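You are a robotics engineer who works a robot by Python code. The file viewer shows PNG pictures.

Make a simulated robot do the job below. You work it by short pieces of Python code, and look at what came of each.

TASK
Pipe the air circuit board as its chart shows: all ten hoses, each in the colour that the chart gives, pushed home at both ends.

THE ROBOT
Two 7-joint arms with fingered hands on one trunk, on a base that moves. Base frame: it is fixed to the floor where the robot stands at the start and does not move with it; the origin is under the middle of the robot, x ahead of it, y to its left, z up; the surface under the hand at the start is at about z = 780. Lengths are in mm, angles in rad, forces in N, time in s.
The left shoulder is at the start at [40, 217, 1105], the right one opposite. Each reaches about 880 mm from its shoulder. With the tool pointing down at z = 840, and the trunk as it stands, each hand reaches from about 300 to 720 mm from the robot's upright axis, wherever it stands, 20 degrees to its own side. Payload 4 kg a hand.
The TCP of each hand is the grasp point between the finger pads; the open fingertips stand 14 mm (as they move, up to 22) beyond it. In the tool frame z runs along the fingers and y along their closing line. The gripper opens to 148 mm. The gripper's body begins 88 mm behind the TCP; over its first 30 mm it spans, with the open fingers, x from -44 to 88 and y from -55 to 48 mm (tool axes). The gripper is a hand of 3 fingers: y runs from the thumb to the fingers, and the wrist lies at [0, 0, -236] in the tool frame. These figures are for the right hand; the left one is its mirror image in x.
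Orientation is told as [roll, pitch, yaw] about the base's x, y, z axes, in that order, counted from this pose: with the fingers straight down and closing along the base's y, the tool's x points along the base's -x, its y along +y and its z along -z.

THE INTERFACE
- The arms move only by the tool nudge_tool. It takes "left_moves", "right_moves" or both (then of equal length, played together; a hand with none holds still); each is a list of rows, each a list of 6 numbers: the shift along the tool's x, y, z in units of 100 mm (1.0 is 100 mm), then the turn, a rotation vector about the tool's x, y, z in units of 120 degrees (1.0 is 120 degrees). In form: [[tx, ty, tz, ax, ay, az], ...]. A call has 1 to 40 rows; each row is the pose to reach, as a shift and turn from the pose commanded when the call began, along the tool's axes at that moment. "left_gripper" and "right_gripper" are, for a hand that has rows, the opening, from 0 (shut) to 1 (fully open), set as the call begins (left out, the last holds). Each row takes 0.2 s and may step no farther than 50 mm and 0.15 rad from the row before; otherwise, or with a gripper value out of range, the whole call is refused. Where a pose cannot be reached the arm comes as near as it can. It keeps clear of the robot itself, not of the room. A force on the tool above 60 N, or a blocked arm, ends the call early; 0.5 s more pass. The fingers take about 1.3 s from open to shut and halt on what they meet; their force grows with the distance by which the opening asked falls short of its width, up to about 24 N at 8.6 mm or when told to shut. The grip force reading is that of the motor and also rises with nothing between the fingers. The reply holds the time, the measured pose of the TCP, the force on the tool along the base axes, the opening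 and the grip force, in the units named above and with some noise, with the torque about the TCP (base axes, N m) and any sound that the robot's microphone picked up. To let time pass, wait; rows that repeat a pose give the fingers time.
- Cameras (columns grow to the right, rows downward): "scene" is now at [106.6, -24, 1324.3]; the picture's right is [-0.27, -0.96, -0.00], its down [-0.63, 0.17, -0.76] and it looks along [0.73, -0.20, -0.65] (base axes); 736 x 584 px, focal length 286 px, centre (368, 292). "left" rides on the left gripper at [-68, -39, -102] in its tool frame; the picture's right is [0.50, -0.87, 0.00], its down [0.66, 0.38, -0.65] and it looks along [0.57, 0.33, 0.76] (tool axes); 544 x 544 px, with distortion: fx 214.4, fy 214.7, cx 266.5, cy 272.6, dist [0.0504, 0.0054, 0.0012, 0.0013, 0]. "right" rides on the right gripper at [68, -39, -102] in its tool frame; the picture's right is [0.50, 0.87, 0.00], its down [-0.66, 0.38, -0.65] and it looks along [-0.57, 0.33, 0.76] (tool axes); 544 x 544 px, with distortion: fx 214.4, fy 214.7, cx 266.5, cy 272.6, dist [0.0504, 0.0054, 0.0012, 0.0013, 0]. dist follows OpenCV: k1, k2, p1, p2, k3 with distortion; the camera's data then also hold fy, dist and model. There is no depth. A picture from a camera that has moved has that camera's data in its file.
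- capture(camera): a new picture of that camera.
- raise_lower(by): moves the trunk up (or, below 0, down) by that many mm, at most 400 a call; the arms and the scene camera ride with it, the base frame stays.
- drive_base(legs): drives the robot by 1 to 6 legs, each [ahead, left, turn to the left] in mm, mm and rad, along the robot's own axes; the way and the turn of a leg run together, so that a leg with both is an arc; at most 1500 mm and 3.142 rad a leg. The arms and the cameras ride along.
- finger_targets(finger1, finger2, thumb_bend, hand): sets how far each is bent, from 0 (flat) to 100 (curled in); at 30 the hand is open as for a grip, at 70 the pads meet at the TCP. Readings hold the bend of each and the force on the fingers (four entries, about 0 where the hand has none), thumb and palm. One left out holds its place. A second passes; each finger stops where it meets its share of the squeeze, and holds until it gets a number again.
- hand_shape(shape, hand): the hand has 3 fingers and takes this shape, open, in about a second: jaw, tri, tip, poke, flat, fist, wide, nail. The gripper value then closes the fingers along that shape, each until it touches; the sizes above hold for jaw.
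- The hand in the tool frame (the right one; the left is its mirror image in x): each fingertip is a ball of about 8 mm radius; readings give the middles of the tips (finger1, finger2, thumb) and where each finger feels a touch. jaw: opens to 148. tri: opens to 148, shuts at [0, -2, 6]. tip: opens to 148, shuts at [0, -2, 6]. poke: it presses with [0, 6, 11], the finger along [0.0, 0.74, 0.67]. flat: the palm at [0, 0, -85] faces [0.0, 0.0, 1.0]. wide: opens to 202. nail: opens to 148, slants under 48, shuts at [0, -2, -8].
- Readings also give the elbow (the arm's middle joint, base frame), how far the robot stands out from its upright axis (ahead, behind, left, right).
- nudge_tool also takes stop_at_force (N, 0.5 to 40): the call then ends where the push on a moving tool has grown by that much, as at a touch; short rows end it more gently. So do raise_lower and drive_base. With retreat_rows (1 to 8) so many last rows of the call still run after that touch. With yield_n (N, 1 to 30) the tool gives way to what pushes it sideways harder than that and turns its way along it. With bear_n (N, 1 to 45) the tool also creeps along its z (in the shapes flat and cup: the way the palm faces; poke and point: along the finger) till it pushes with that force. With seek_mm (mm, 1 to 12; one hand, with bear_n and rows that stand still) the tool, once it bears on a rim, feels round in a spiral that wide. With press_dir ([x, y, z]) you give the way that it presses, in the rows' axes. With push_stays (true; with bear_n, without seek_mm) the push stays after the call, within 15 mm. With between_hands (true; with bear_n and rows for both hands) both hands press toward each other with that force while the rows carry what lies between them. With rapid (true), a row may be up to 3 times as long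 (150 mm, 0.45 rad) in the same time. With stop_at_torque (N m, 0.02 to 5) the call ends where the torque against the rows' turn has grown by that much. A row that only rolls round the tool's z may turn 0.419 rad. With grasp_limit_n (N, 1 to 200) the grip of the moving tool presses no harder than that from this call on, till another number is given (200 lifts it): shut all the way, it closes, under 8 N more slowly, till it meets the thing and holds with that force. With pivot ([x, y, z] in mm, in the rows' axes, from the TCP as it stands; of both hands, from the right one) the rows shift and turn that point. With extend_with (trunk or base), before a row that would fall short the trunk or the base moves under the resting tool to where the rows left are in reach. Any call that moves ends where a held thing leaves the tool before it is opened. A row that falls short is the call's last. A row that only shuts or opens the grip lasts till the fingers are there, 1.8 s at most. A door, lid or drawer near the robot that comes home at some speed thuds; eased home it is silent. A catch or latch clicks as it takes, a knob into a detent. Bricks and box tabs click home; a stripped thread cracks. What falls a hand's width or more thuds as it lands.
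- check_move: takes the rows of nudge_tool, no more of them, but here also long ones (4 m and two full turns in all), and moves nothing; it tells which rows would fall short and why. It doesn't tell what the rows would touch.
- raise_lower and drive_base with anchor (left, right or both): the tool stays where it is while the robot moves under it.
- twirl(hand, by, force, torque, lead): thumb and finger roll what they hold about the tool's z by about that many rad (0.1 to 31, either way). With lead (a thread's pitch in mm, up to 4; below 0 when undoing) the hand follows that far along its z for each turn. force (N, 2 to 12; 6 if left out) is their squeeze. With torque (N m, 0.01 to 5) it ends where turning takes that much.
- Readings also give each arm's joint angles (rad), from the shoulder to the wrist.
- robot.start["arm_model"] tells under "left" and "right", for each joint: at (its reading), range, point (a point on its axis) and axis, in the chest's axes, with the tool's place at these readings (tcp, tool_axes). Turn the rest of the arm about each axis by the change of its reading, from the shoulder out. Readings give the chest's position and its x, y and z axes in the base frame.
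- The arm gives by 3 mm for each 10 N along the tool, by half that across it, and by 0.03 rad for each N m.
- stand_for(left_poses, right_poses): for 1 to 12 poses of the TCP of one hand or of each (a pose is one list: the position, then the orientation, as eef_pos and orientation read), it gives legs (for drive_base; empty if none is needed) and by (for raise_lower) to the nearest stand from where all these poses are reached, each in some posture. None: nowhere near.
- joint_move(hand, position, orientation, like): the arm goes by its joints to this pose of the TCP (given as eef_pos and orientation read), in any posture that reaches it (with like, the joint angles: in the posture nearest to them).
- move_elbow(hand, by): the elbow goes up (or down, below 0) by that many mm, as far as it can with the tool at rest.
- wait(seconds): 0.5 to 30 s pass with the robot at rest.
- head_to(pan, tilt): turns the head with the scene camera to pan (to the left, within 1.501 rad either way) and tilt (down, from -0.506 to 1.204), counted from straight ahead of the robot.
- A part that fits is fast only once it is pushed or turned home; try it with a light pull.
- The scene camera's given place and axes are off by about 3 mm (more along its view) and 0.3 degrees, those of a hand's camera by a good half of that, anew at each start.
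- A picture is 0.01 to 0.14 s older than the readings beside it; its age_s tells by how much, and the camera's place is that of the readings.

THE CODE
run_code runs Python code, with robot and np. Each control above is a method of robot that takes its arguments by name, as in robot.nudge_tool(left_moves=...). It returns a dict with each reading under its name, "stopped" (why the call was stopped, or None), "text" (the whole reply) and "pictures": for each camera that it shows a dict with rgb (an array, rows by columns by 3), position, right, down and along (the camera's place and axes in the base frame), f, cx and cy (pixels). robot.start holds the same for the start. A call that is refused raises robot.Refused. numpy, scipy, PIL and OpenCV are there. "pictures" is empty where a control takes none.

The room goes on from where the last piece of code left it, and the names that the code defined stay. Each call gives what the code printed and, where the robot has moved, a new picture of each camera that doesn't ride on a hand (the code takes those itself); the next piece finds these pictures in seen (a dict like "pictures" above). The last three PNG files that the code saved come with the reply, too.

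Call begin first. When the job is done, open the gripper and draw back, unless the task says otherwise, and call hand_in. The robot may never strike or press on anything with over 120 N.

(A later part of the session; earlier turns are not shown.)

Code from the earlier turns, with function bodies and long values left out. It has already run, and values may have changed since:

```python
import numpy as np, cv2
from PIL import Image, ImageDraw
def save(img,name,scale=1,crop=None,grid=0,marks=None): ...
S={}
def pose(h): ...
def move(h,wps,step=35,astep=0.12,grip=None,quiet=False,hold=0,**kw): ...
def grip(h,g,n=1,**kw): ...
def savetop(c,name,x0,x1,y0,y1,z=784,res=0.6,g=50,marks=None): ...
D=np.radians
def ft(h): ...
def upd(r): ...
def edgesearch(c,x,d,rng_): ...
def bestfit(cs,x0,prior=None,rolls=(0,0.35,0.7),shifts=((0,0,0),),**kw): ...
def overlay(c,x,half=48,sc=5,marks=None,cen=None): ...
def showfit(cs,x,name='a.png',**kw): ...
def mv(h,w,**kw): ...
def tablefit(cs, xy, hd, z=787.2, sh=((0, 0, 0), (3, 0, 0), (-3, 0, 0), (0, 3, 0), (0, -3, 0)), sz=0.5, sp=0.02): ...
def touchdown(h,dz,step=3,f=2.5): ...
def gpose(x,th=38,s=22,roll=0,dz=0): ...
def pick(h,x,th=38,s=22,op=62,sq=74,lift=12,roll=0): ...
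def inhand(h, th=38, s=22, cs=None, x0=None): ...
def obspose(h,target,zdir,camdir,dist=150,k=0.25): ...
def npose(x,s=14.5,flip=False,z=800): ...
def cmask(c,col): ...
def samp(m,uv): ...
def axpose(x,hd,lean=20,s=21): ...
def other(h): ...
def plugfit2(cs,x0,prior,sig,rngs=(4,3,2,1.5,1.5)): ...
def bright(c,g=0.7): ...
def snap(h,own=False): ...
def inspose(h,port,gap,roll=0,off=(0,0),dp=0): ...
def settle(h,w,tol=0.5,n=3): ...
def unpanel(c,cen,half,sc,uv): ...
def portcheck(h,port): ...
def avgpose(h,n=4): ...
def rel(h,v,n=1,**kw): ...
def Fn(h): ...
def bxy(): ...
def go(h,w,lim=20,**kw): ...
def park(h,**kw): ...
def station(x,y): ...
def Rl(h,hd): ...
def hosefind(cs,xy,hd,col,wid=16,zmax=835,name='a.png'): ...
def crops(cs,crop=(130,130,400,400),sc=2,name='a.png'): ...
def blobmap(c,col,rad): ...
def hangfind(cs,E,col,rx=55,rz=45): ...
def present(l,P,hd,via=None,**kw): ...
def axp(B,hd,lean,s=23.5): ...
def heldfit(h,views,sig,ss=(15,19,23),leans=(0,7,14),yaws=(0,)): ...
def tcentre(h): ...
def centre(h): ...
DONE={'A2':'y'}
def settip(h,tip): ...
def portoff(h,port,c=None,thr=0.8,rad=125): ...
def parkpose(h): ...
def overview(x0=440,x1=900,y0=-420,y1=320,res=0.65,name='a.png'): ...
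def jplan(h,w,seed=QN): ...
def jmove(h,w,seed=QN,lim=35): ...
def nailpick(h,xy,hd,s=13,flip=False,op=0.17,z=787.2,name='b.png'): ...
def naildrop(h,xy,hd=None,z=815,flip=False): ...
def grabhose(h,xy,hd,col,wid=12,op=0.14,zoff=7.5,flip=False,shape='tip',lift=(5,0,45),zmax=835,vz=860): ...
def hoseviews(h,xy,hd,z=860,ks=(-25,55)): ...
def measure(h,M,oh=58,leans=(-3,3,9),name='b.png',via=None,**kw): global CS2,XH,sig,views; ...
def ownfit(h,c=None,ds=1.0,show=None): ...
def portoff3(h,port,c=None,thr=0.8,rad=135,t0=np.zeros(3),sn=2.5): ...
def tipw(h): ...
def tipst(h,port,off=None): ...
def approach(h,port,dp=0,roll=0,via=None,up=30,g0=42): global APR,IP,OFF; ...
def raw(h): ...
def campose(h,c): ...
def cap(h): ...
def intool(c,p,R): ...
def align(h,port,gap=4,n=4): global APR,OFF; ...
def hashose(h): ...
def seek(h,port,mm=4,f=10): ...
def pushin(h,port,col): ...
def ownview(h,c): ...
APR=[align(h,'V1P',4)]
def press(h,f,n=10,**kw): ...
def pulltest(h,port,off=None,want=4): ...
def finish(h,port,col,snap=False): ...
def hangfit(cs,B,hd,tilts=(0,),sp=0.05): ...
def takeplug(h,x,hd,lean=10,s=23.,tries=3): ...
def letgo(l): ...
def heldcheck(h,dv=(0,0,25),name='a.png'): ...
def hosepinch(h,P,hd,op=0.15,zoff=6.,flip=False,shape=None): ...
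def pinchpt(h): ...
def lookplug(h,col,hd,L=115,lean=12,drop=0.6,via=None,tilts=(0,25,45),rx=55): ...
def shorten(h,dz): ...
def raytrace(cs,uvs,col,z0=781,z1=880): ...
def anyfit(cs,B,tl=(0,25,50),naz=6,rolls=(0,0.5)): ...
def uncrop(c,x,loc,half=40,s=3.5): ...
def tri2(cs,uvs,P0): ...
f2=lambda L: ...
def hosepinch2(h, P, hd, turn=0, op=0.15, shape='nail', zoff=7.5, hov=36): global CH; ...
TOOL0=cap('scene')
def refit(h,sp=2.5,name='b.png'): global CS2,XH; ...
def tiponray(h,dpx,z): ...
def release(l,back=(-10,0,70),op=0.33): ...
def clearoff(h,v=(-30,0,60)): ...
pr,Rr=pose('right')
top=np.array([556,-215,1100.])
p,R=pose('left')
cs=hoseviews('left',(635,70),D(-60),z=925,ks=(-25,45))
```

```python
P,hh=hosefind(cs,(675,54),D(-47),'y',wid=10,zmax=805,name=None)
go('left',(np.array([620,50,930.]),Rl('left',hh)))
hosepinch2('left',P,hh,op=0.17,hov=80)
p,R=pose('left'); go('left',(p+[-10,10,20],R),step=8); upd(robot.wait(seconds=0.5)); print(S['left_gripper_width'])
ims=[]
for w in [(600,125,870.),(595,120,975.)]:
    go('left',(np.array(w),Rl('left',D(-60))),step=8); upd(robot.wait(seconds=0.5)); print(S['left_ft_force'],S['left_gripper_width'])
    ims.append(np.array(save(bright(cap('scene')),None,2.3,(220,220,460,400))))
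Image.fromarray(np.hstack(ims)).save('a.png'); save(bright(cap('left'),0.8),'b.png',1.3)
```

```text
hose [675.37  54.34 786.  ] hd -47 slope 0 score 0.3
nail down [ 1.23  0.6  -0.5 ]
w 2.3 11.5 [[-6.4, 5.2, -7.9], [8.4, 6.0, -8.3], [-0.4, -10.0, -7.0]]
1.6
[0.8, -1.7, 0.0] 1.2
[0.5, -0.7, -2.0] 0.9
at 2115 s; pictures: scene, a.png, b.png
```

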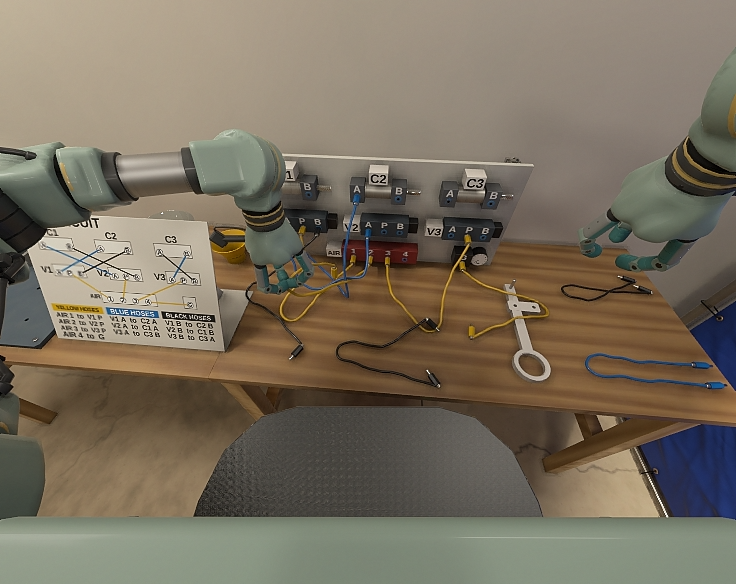

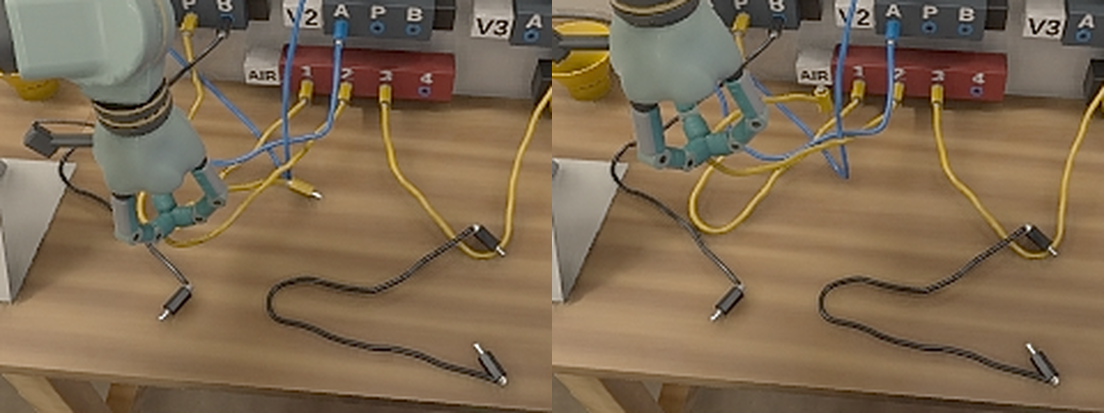

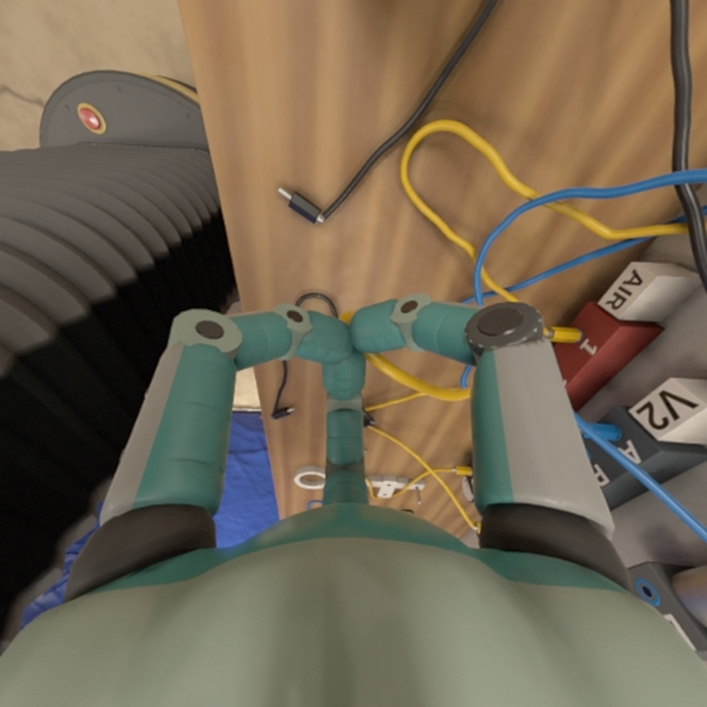

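```python
ims=[np.array(save(bright(cap('scene')),None,2.6,(240,200,400,360)))]
for w,a in [((588,105,970.),-95),((600,30,985.),-108)]:
    go('left',(np.array(w),Rl('left',D(a))),step=8,astep=0.07); upd(robot.wait(seconds=0.7)); print(S['left_ft_force'],S['left_gripper_width'])
    ims.append(np.array(save(bright(cap('scene')),None,2.6,(240,200,400,360))))
Image.fromarray(np.hstack(ims)).save('a.png'); save(bright(cap('left'),0.8),'b.png',1.3)
```

```text
[0.1, 0.4, -0.3] 0.8
[0.1, 0.4, 0.0] 0.0
at 2126 s; pictures: scene, a.png, b.png
```

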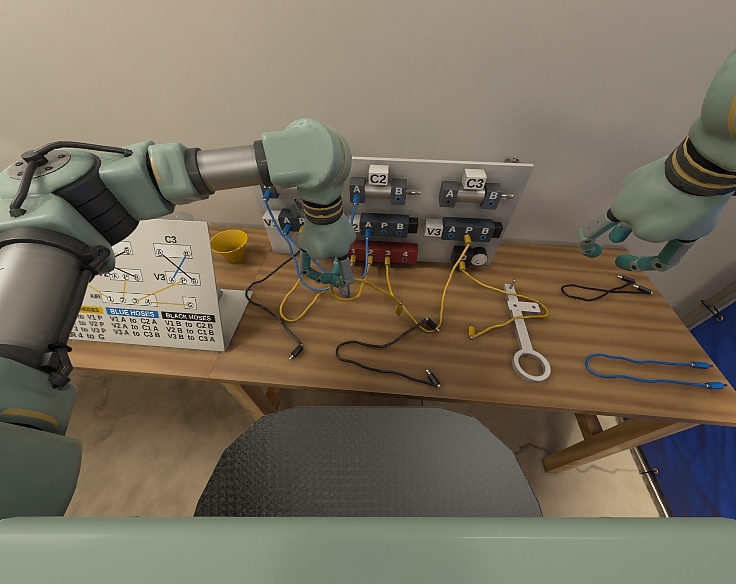

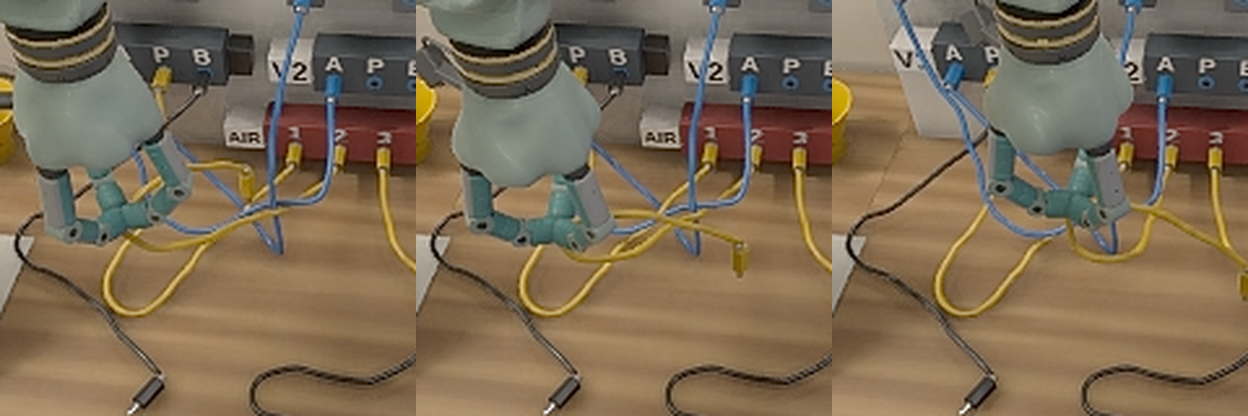

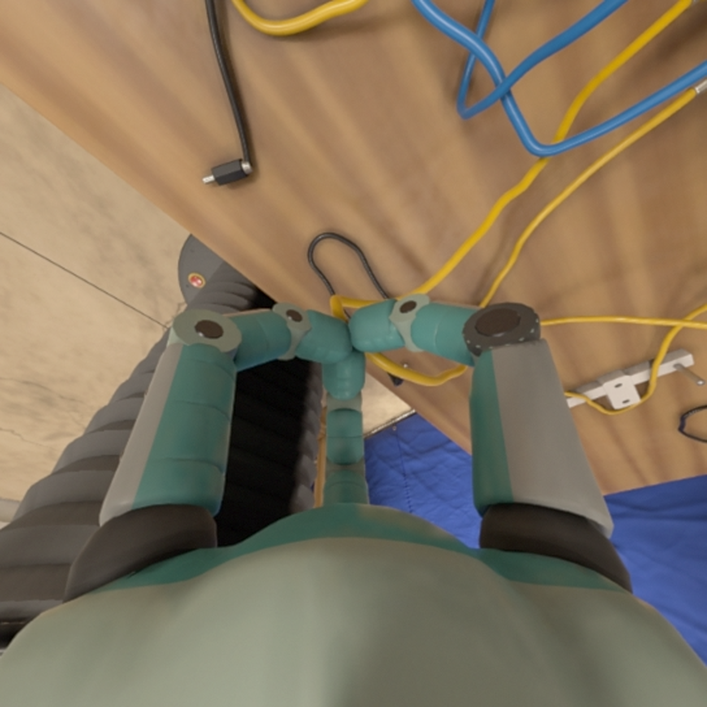

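```python
x,hd=lookplug('right','y',D(-82),L=160,lean=12,drop=0.58,rx=60)
print(x[:3],np.degrees(x[3:]))
```

```text
blob [ 607.57 -108.71  879.81] 0.71
hang [ 607.37 -109.2   872.01] [-0.   -0.01 -1.  ] tilt 0 0.71
rel [   6.48 -137.51 -111.8 ] hd -87
[ 607.37 -109.2   872.01] [-101.25  -89.55   42.81]
at 2132 s; pictures: scene, a.png
```

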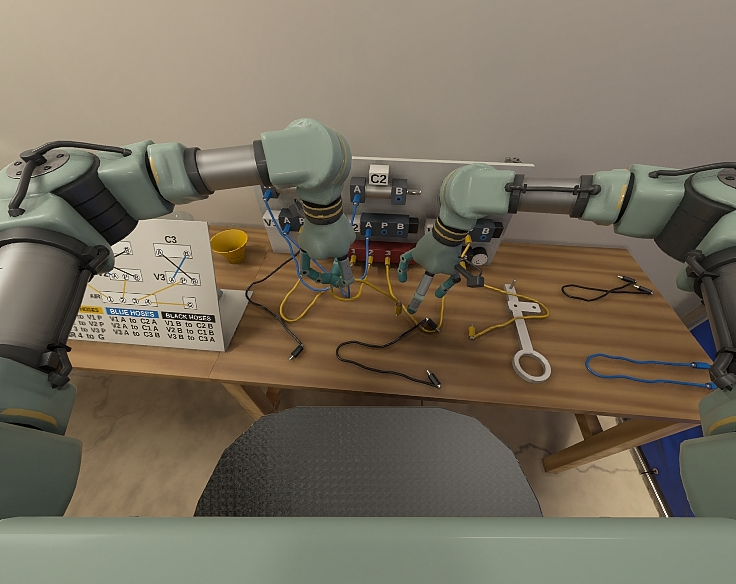

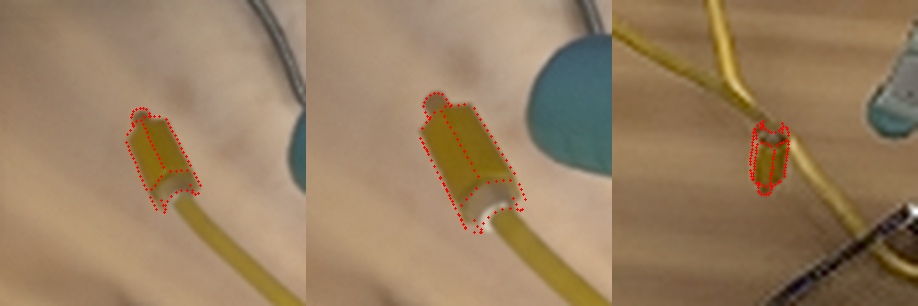

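```python
takeplug('right',x,hd,lean=12,s=23)
release('left',(-10,50,70)); cl=cap('left')
p,R=pose('left'); go('left',(p+[-10,50,20],Rl('left',D(-95))))
Image.fromarray(np.hstack([np.array(Image.open('a.png')),cv2.resize(np.array(save(bright(cl,0.8),None,1)),(280,280))])).save('a.png')
station(100,-80)
measure('right',(685,-110,935),oh=50,leans=(0,6,12))
```

```text
refit [-0.41  0.05  0.83] 0.62
recentre [-0.88  1.05 -0.61] 0.69
w 10.4 [21.2, 21.4] centre [2.02 0.64 4.8 ] 6.6
base [100.7 -79.3] 0.001 
top [(np.float64(0.63), [2.3, -1.9, 42.1]), (np.float64(0.53), [2.6, -0.7, 40.8]), (np.float64(0.51), [1.8, -2.0, 41.5])]
held: s 26.0 yaw 0.2 pitch 3.7 score 0.64 shifts [-1.27  0.07 -0.86  0.15  0.29 -0.06] tip [ 2.56 -1.76 42.78]
left [1.796, 0.672, -2.398, 1.965, -0.571, -0.497, -3.004]
at 2175 s; pictures: scene, a.png, b.png
```

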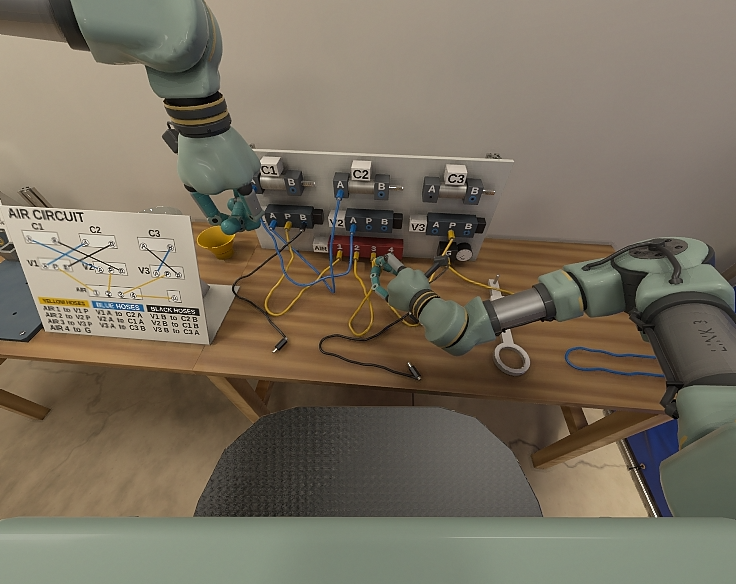

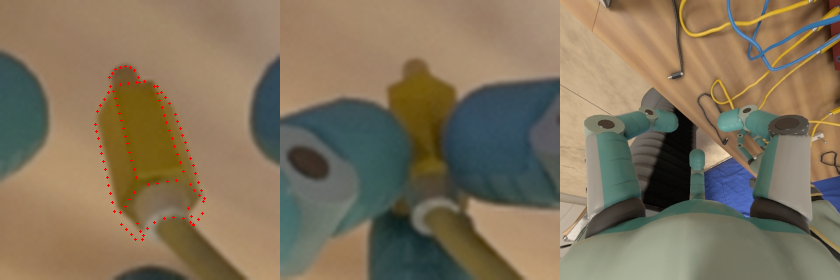

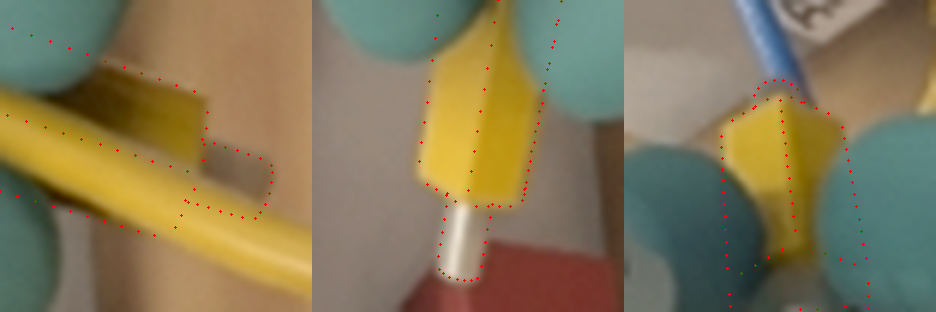

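```python
shorten('right',0.7)
station(125,-70)
approach('right','V2P',dp=0,up=10)
ok=pushin('right','V2P','y'); print(ok,DONE)
```

```text
tip [ 2.87 -1.93 42.08]
base [124.8 -70. ] 0.004 
off3 n,l,z [-0.19  0.29 -1.45] ['A4', 'V2P', 'V2B', 'C2B'] res 0.11
off3 n,l,z [-0.51 -0.25 -1.11] ['A4', 'V2B', 'C2B'] res 0.16
  err n,l,z [ 1.01 -0.48  0.37]
off3 n,l,z [ 0.03 -0.21 -1.07] ['A4', 'V2B', 'C2B'] res 0.1
  err n,l,z [-0.22  0.67 -0.01]
off3 n,l,z [ 1.1  -0.26 -0.3 ] ['A4', 'V2B', 'C2B'] res 0.26
  err n,l,z [-0.14 -0.26  0.63]
off3 n,l,z [ 1.16 -0.18 -0.35] ['A4', 'V2B', 'C2B'] res 0.24
  err n,l,z [-0.08 -0.09  0.21]
tip depth 3.6 lat 0.6 z -0.4 F [-1.2 -0.4 -0.6]
press 19 heard: snap tip depth 11.4 lat 2.8 z -1.1 F [-13.7  -1.6   0.4]
press 21  tip depth 11.6 lat 2.7 z -1.0 F [-20.8  -2.4   1.3]
tip depth 10.4 lat 0.6 z -0.3 F [4.1 0.9 1. ]
pull ok True
True {'A2': 'y', 'A1': 'y', 'V1A': 'b', 'V1P': 'y', 'V1B': 'k', 'A3': 'y', 'V2A': 'b', 'C1A': 'b', 'C2A': 'b', 'G': 'y', 'V3P': 'y', 'V2P': 'y'}
at 2210 s; pictures: scene, a.png
```

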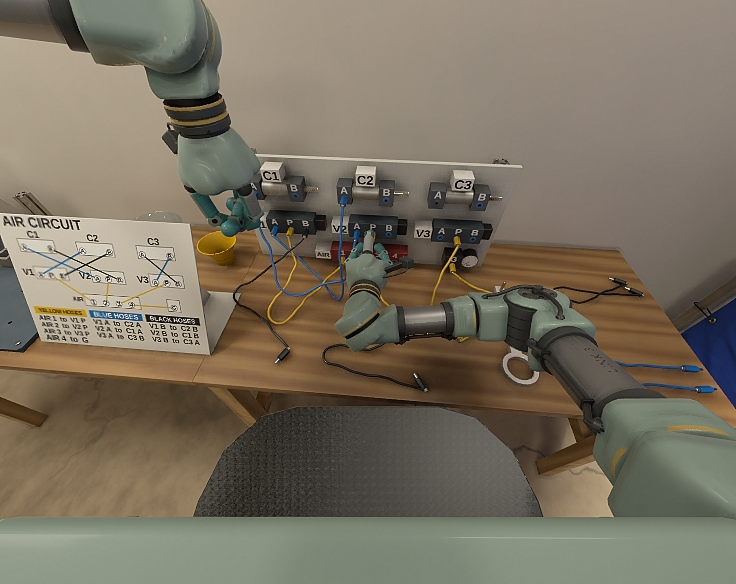

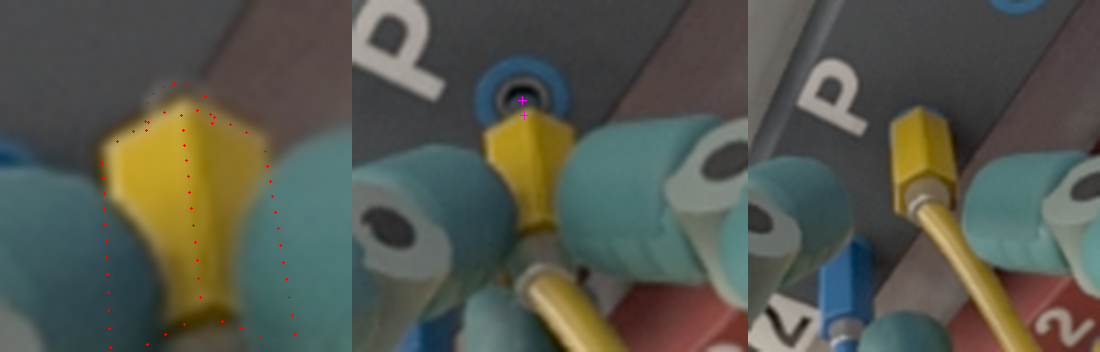

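```python
clearoff('right',(-30,-20,60)); station(120,-230); park('left')
overview(440,880,-560,100,res=0.65,name='a.png')
print(S['left_joint angles'],S['right_joint angles'],S['chest position'])
```

```text
base [ 120.3 -230.3] -0.008 
[2.546, 0.75, -2.206, 2.25, 2.25, -1.676, -0.735] [2.227, 0.84, -1.787, 2.239, 2.381, -2.084, -0.503] [126.2, -230.5, 1182.2]
at 2222 s; pictures: scene, a.png
```

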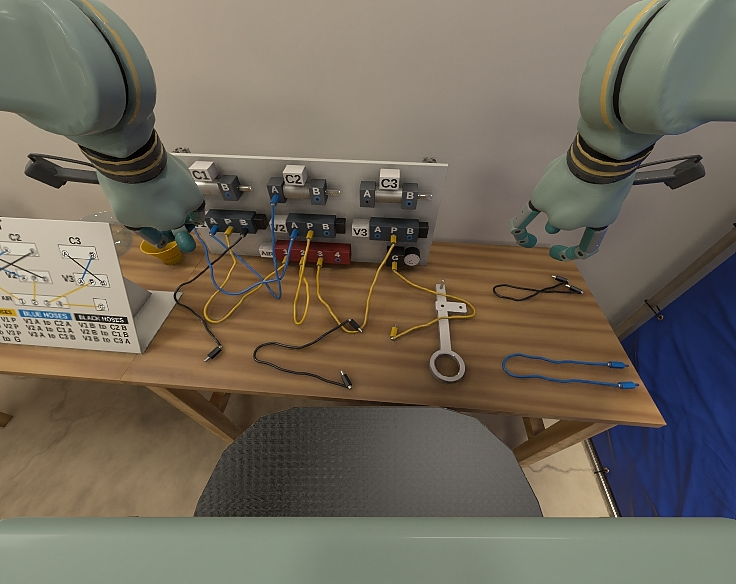

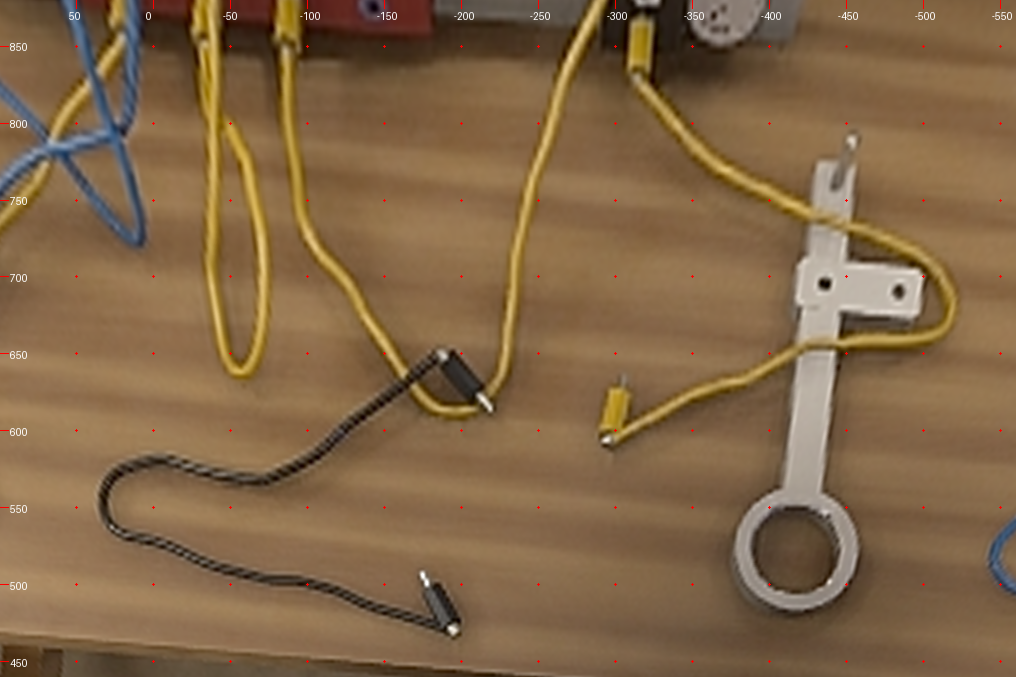

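```python
cs=hoseviews('right',(636,-400),D(112),z=880,ks=(-25,40))
P,hh=hosefind(cs,(636,-390),D(112),'y',wid=12,zmax=825,name='b.png')
print('line'); 
for xy in [(625,-365),(645,-410),(652,-455),(655,-480)]: hosefind(cs,xy,D(105),'y',wid=12,zmax=830,name=None)
```

```text
hose [ 631.83 -391.69  797.  ] hd 122 slope -0.3 score 0.47
line
hose [ 622.83 -365.58  791.  ] hd 105 slope -0.3 score 0.4
hose [ 642.1  -410.78  798.  ] hd 115 slope 0.15 score 0.49
hose [ 650.55 -455.39  797.  ] hd 95 slope 0.3 score 0.8
hose [ 652.1  -480.78  788.  ] hd 95 slope 0.3 score 0.53
at 2227 s; pictures: scene, b.png
```

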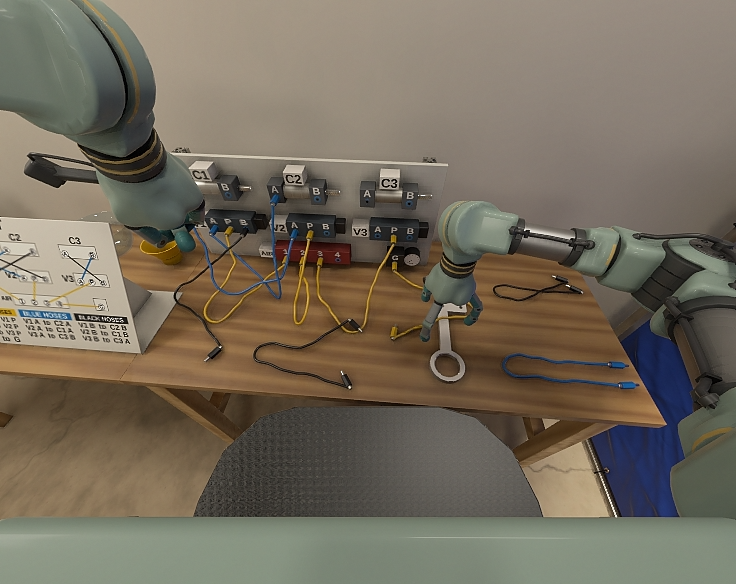

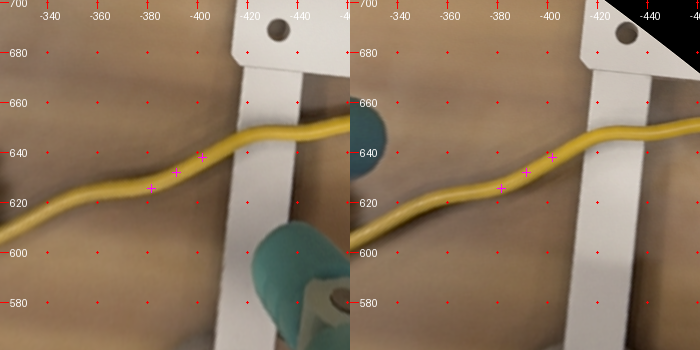

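```python
hosepinch('right',np.array([629.5,-386.5,795.]),D(114),op=0.14,zoff=6.5,shape='tip')
c0=cap('right')
p,R=pose('right'); go('right',(p+[0,5,40],R),step=8); upd(robot.wait(seconds=0.5)); print(S['right_ft_force'],S['right_fingertips'])
Image.fromarray(np.hstack([np.array(save(bright(c,0.8),None,1.5,(80,40,440,400))) for c in (c0,cap('right'))])).save('a.png')
```

```text
tip down [1.24 0.72 0.4 ]
w 0.0 14.5 [[10.2, 5.5, 6.6], [-8.7, 6.6, 7.6], [-0.3, -9.7, 7.6]]
[0.0, -0.6, -0.2] [[10.2, 5.5, 6.6], [-8.7, 6.6, 7.6], [0.2, -9.5, 7.0]]
at 2239 s; pictures: scene, a.png
```

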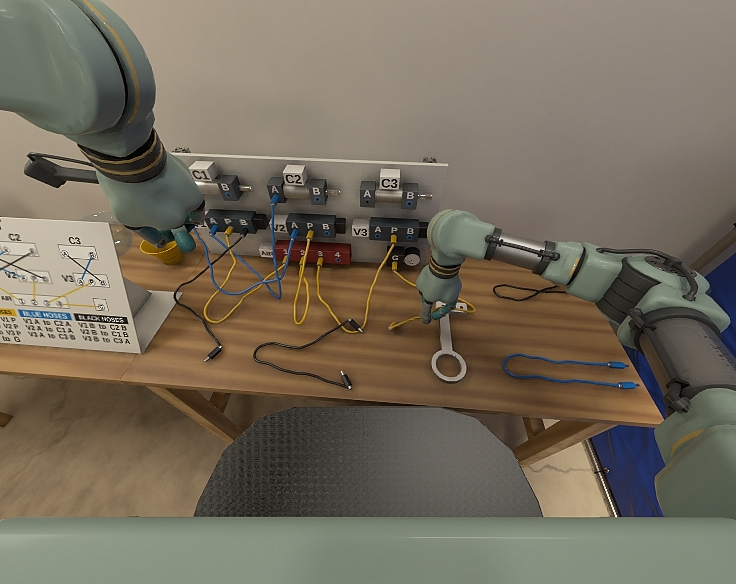

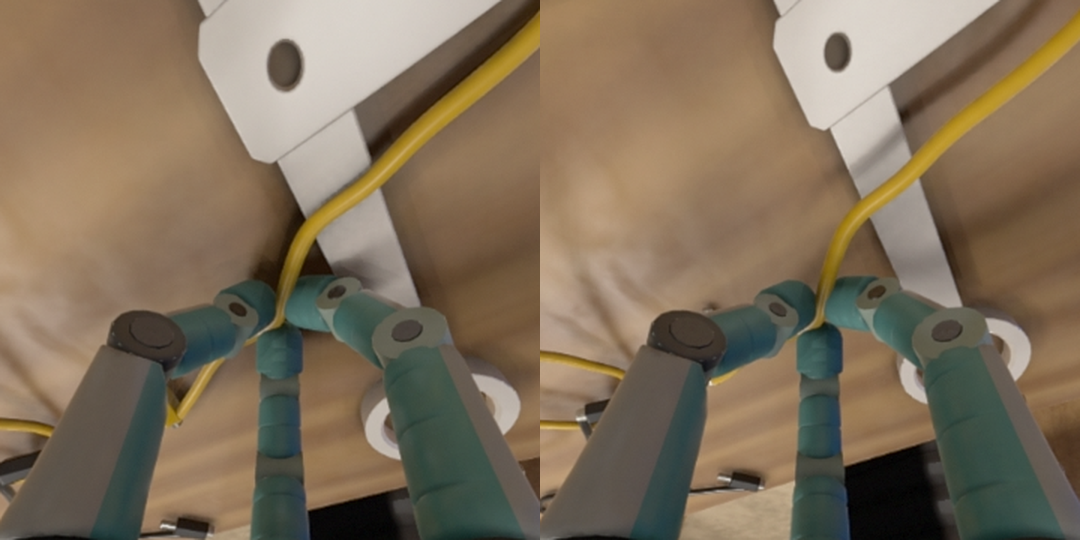

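```python
go('right',[(np.array([635,-395,900.]),Rl('right',D(105))),(np.array([630,-330,935.]),Rl('right',D(95)))],step=10,astep=0.08); upd(robot.wait(seconds=1.5)); print(S['right_ft_force'])
x,hd=lookplug('left','y',D(92),L=100,lean=20,drop=0.45,rx=50)
print(x[:3],np.degrees(x[3:]))
```

```text
[0.6, -0.1, 0.4]
blob [ 645.22 -239.81  862.81] 0.74
hang [ 644.29 -239.63  852.82] [ 0.02  0.03 -1.  ] tilt 2 0.6
rel [ 13.1   88.95 -66.  ] hd 82
[ 644.29 -239.63  852.82] [ 47.98 -87.88  -8.54]
at 2250 s; pictures: scene, a.png
```

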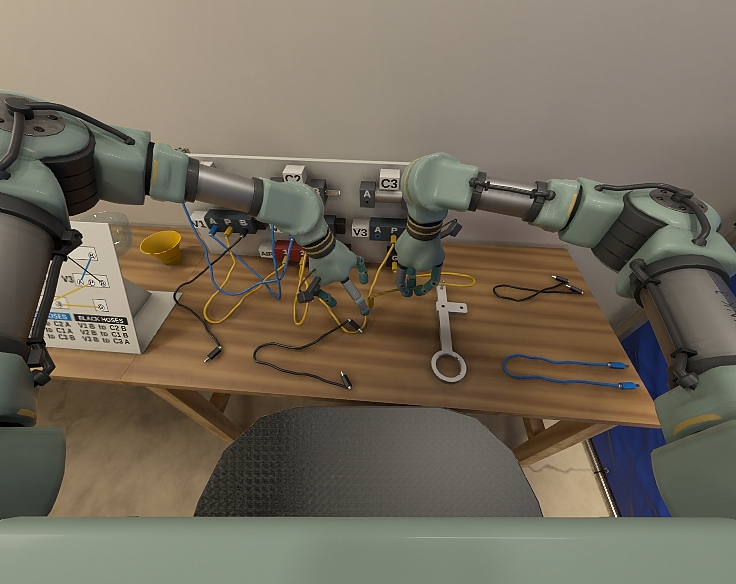

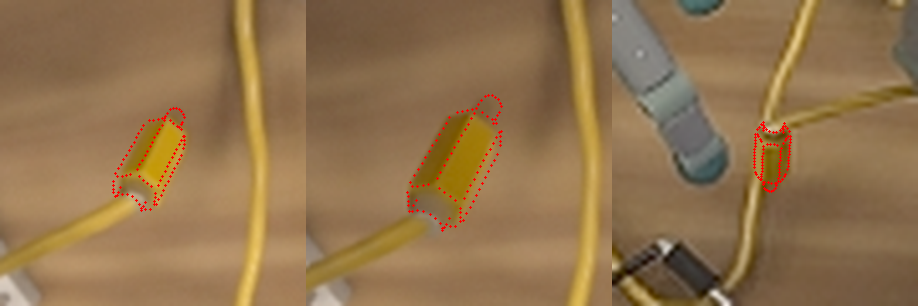

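```python
takeplug('left',x,hd,lean=17,s=23)
release('right',(-10,-50,70)); cl=cap('right')
p,R=pose('right'); go('right',(p+[-20,-30,20],Rl('right',D(70))))
Image.fromarray(np.hstack([np.array(Image.open('a.png')),cv2.resize(np.array(save(bright(cl,0.8),None,1)),(280,280))])).save('a.png')
p,R=pose('left'); go('left',(p+[0,10,60],R),step=15)
measure('left',(685,-195,935),oh=48,leans=(0,6,12))
```

```text
refit [ 0.33 -0.95 -3.28] 0.56
recentre [-1.12 -2.03 -3.33] 0.64
w 11.8 [20.9, 20.5] centre [-0.7  -0.41  5.17] 6.7
top [(np.float64(0.55), [-1.4, -1.2, 33.1]), (np.float64(0.54), [-0.5, -1.3, 33.3]), (np.float64(0.54), [-0.3, -2.6, 31.5])]
held: s 16.5 yaw 0.8 pitch 3.5 score 0.56 shifts [ 0.72  0.07  0.43 -0.11 -0.09 -0.08] tip [-1.39 -1.91 33.44]
right [1.045, 0.846, -1.346, 2.079, 0.705, -0.634, 1.667]
at 2289 s; pictures: scene, a.png, b.png
```

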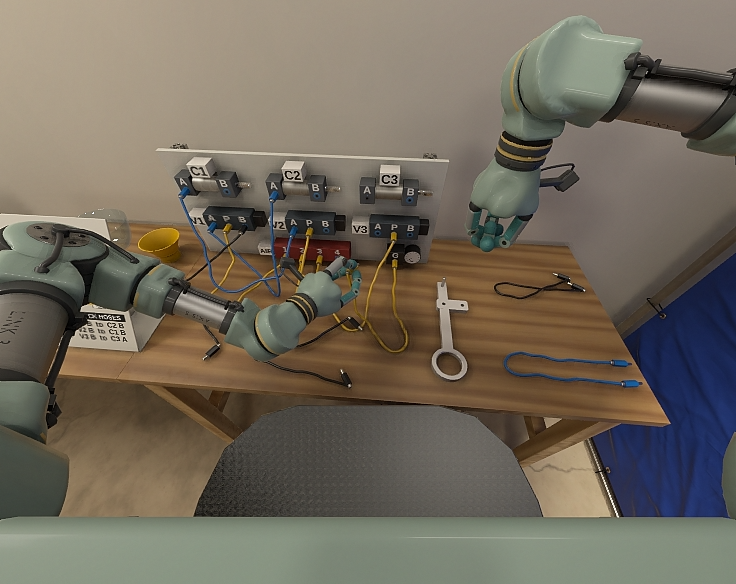

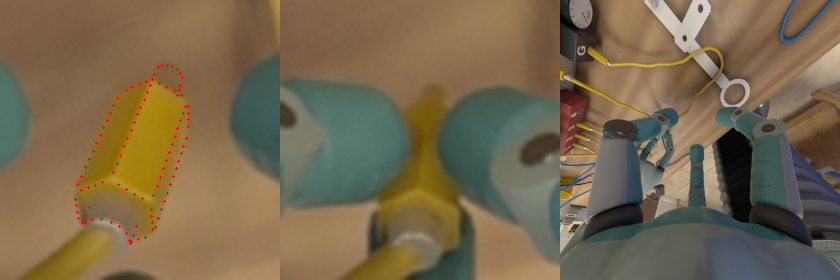

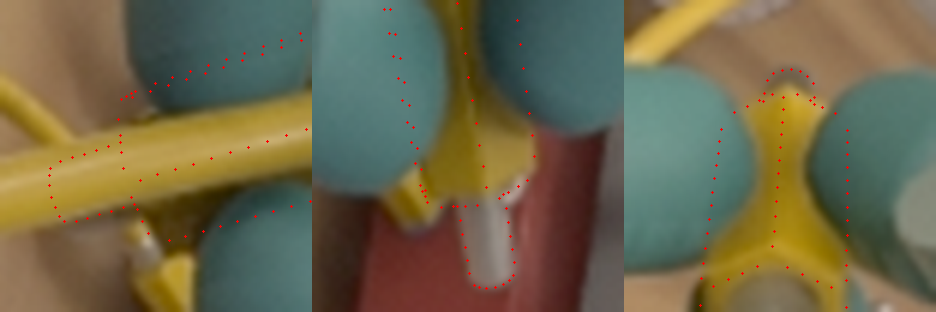

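```python
station(128,-190)
approach('left','A4',dp=5,up=35)
Image.fromarray(np.hstack(APR)).save('a.png'); print(S['left_ft_force'])
```

```text
base [ 127.5 -190.7] 0.006 
off3 n,l,z [0.97 0.44 0.49] ['A4', 'V2B'] res 0.01
off3 n,l,z [0.97 0.27 0.44] ['V2B'] res 0.0
  err n,l,z [ 0.29  0.84 -1.43]
off3 n,l,z [ 0.97  0.99 -0.42] ['V2B'] res 0.0
  err n,l,z [ 0.51 -0.63  0.22]
off3 n,l,z [0.97 0.34 0.72] ['V2B'] res 0.0
  err n,l,z [ 0.52  0.29 -0.25]
[0.2, -0.8, 0.3]
at 2302 s; pictures: scene, a.png
```

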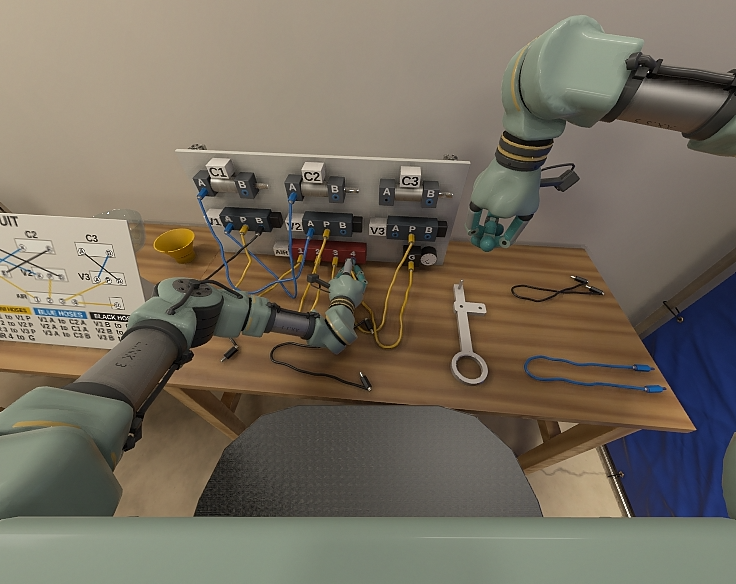

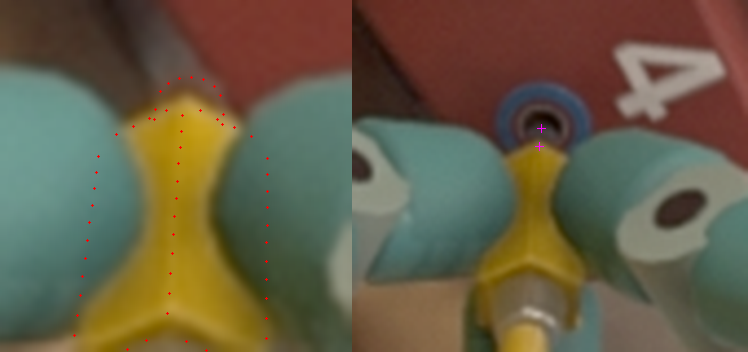

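```python
ok=pushin('left','A4','y'); print(ok,DONE)
```

```text
tip depth 5.1 lat 0.7 z -3.0 F [ 0.8 -1.2  0.1]
press 19 heard: snap tip depth 13.4 lat 0.6 z -3.7 F [-12.9   0.2   1.2]
press 21  tip depth 13.8 lat 0.4 z -4.0 F [-20.4   1.2   2.3]
tip depth 13.5 lat -0.0 z -3.2 F [ 3.5 -1.6 -2.5]
pull ok True
True {'A2': 'y', 'A1': 'y', 'V1A': 'b', 'V1P': 'y', 'V1B': 'k', 'A3': 'y', 'V2A': 'b', 'C1A': 'b', 'C2A': 'b', 'G': 'y', 'V3P': 'y', 'V2P': 'y', 'A4': 'y'}
at 2326 s; pictures: scene, a.png
```

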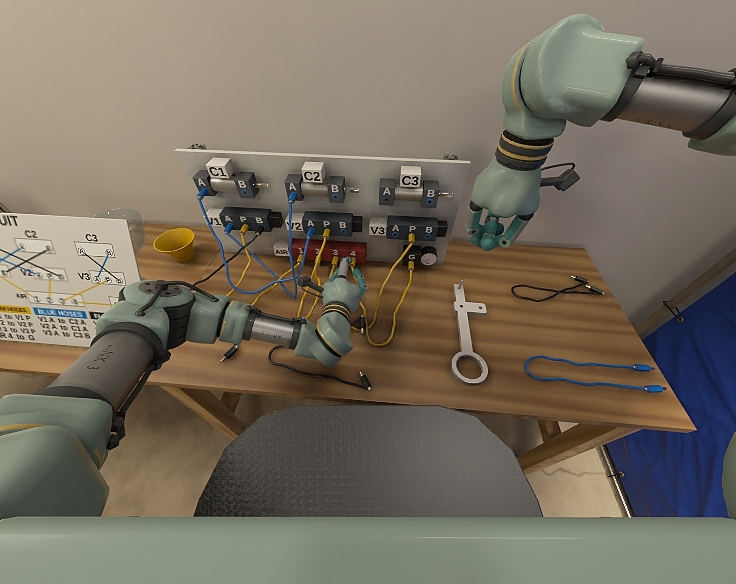

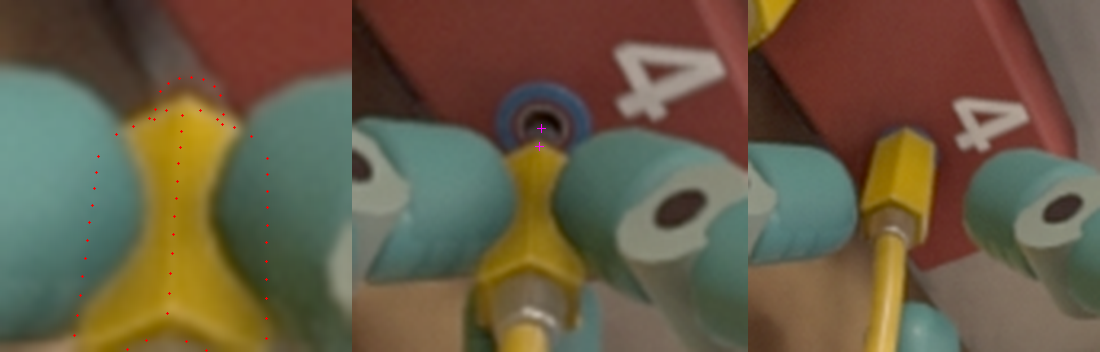

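```python
clearoff('left',(-20,0,70)); station(120,-260); park('right')
overview(440,880,-560,100,res=0.65,name='a.png')
print(S['left_joint angles'],S['right_joint angles'],S['chest position'])
```

```text
base [ 119.4 -259.3] -0.008 
[2.028, 0.843, -1.518, 2.234, 2.541, -2.377, -0.295] [2.253, 0.841, -1.803, 2.238, 2.389, -2.073, -0.51] [125.3, -258.9, 1178.2]
at 2339 s; pictures: scene, a.png
```

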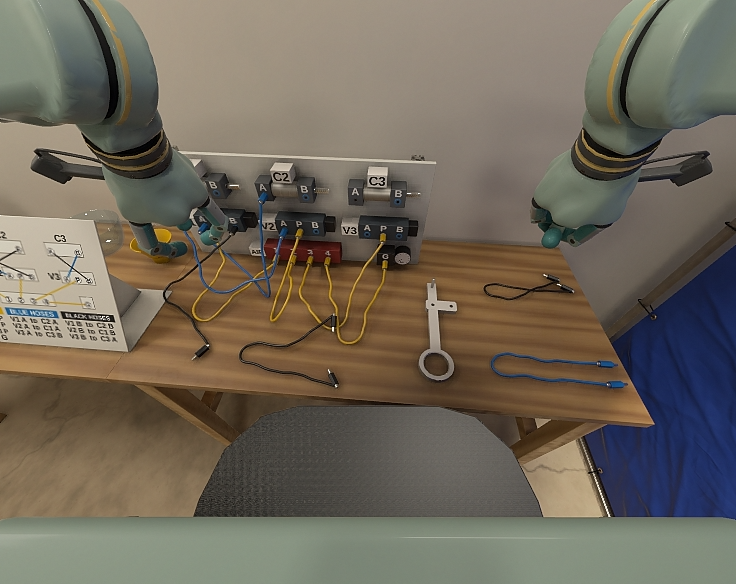

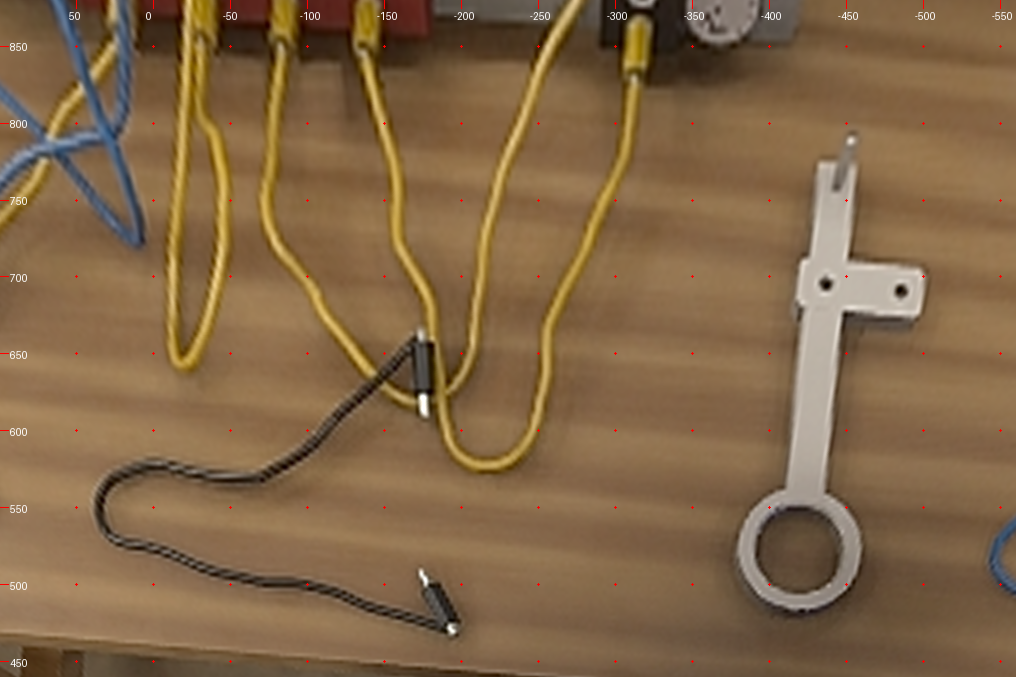

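```python
upd(robot.hand_shape(shape='tip',hand='right'))
R=Rl('right',D(-5.5))
go('right',[(np.array([600,-430,950.]),Rl('right',D(10))),(np.array([632,-430,850.]),R)],grip=0.38); upd(robot.wait(seconds=0.5)); c=cap('right')
savetop(c,'b.png',540,720,-480,-380,z=796,res=0.3,g=20,marks=[[632,-429]])
```

```text
at 2343 s; pictures: scene, b.png
```

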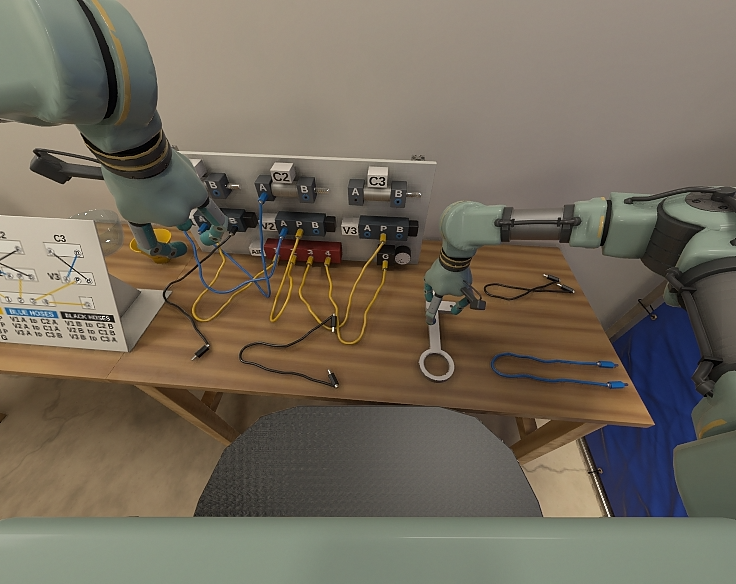

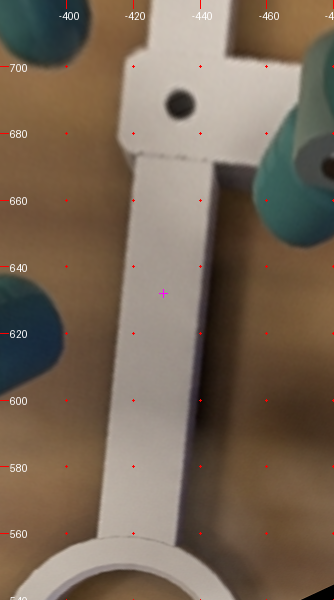

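```python
go('right',(np.array([633,-428,815.]),R),step=10)
touchdown('right',17,step=3,f=3)
grip('right',0,n=8,grasp_limit_n=18); print(S['right_gripper_width'])
p,R=pose('right'); r=move('right',(p+[0,0,8],R),step=2.5,stop_at_force=12,quiet=True)
r=move('right',(p+[8,112,8],Rl('right',D(-4.5))),step=6,stop_at_force=8,quiet=True)
touchdown('right',12,step=2,f=4); print(pose('right')[0],S['right_ft_force'])
grip('right',0.36,n=4); p,R=pose('right'); mv('right',(p+[0,0,80],R),step=12)
park('right')
c=cap('scene')
Image.fromarray(np.hstack([np.array(savetop(cc,None,470,830,-420,-200,z=796,res=0.5,g=20)) for cc in (TOOL0,c)])).save('a.png')
```

```text
0.6
[ 641.1 -314.9  804.6] [0.2, 0.6, -0.6]
at 2365 s; pictures: scene, a.png
```

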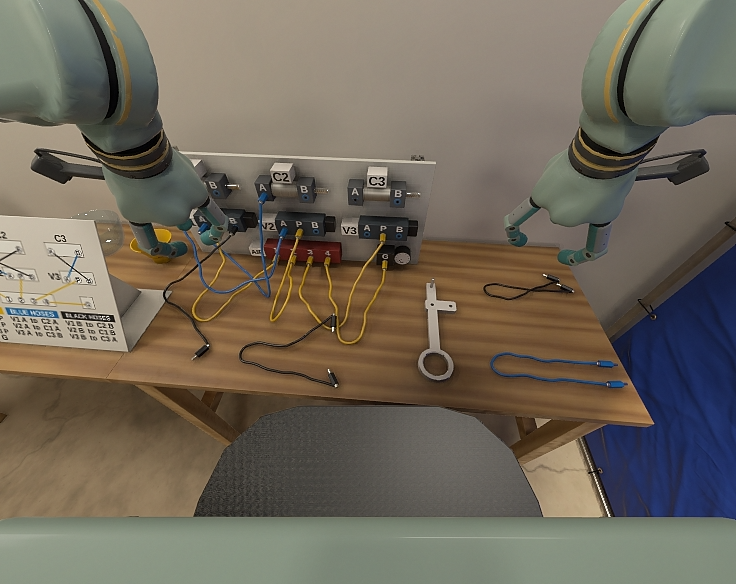

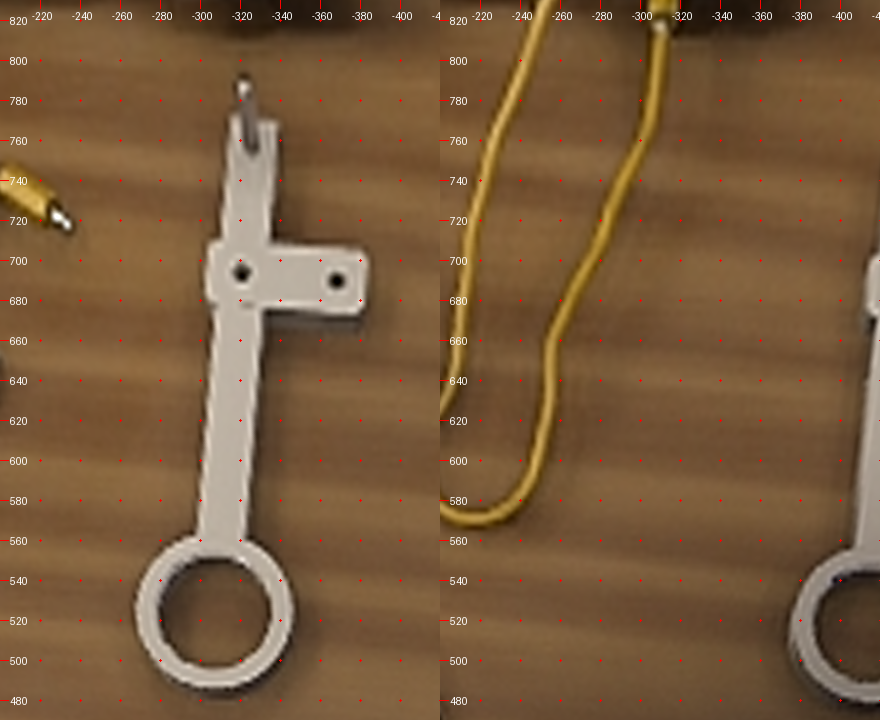

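```python
R=Rl('right',D(-5.5))
go('right',[(np.array([600,-430,950.]),Rl('right',D(10))),(np.array([632,-428,850.]),R)],grip=0.42)
go('right',(np.array([633,-428,815.]),R),step=10); upd(robot.wait(seconds=0.5))
r=touchdown('right',17,step=3,f=5); print(pose('right')[0],r['stopped'])
assert pose('right')[0][2]<800.5
grip('right',0,n=8,grasp_limit_n=18); print(S['right_gripper_width'],S['right_fingertips'])
assert S['right_gripper_width']>20
p,R=pose('right'); r=move('right',(p+[0,0,8],R),step=2.5,stop_at_force=12,quiet=True)
r=move('right',(p+[8,113,8],Rl('right',D(-4.5))),step=6,stop_at_force=8,quiet=True)
touchdown('right',12,step=2,f=4); print(pose('right')[0],S['right_ft_force'],S['right_gripper_width'])
grip('right',0.36,n=4); p,R=pose('right'); mv('right',(p+[0,0,80],R),step=12)
park('right')
c=cap('scene')
Image.fromarray(np.hstack([np.array(savetop(cc,None,470,830,-420,-200,z=796,res=0.5,g=20)) for cc in (TOOL0,c)])).save('a.png')
```

```text
[ 632.8 -426.6  799.9] None
26.3 [[7.6, 9.0, 0.8], [-2.9, 9.3, 1.8], [-0.5, -24.4, 6.2]]
[ 641.8 -313.   803.5] [-0.2, 0.1, -1.7] 25.4
at 2390 s; pictures: scene, a.png
```

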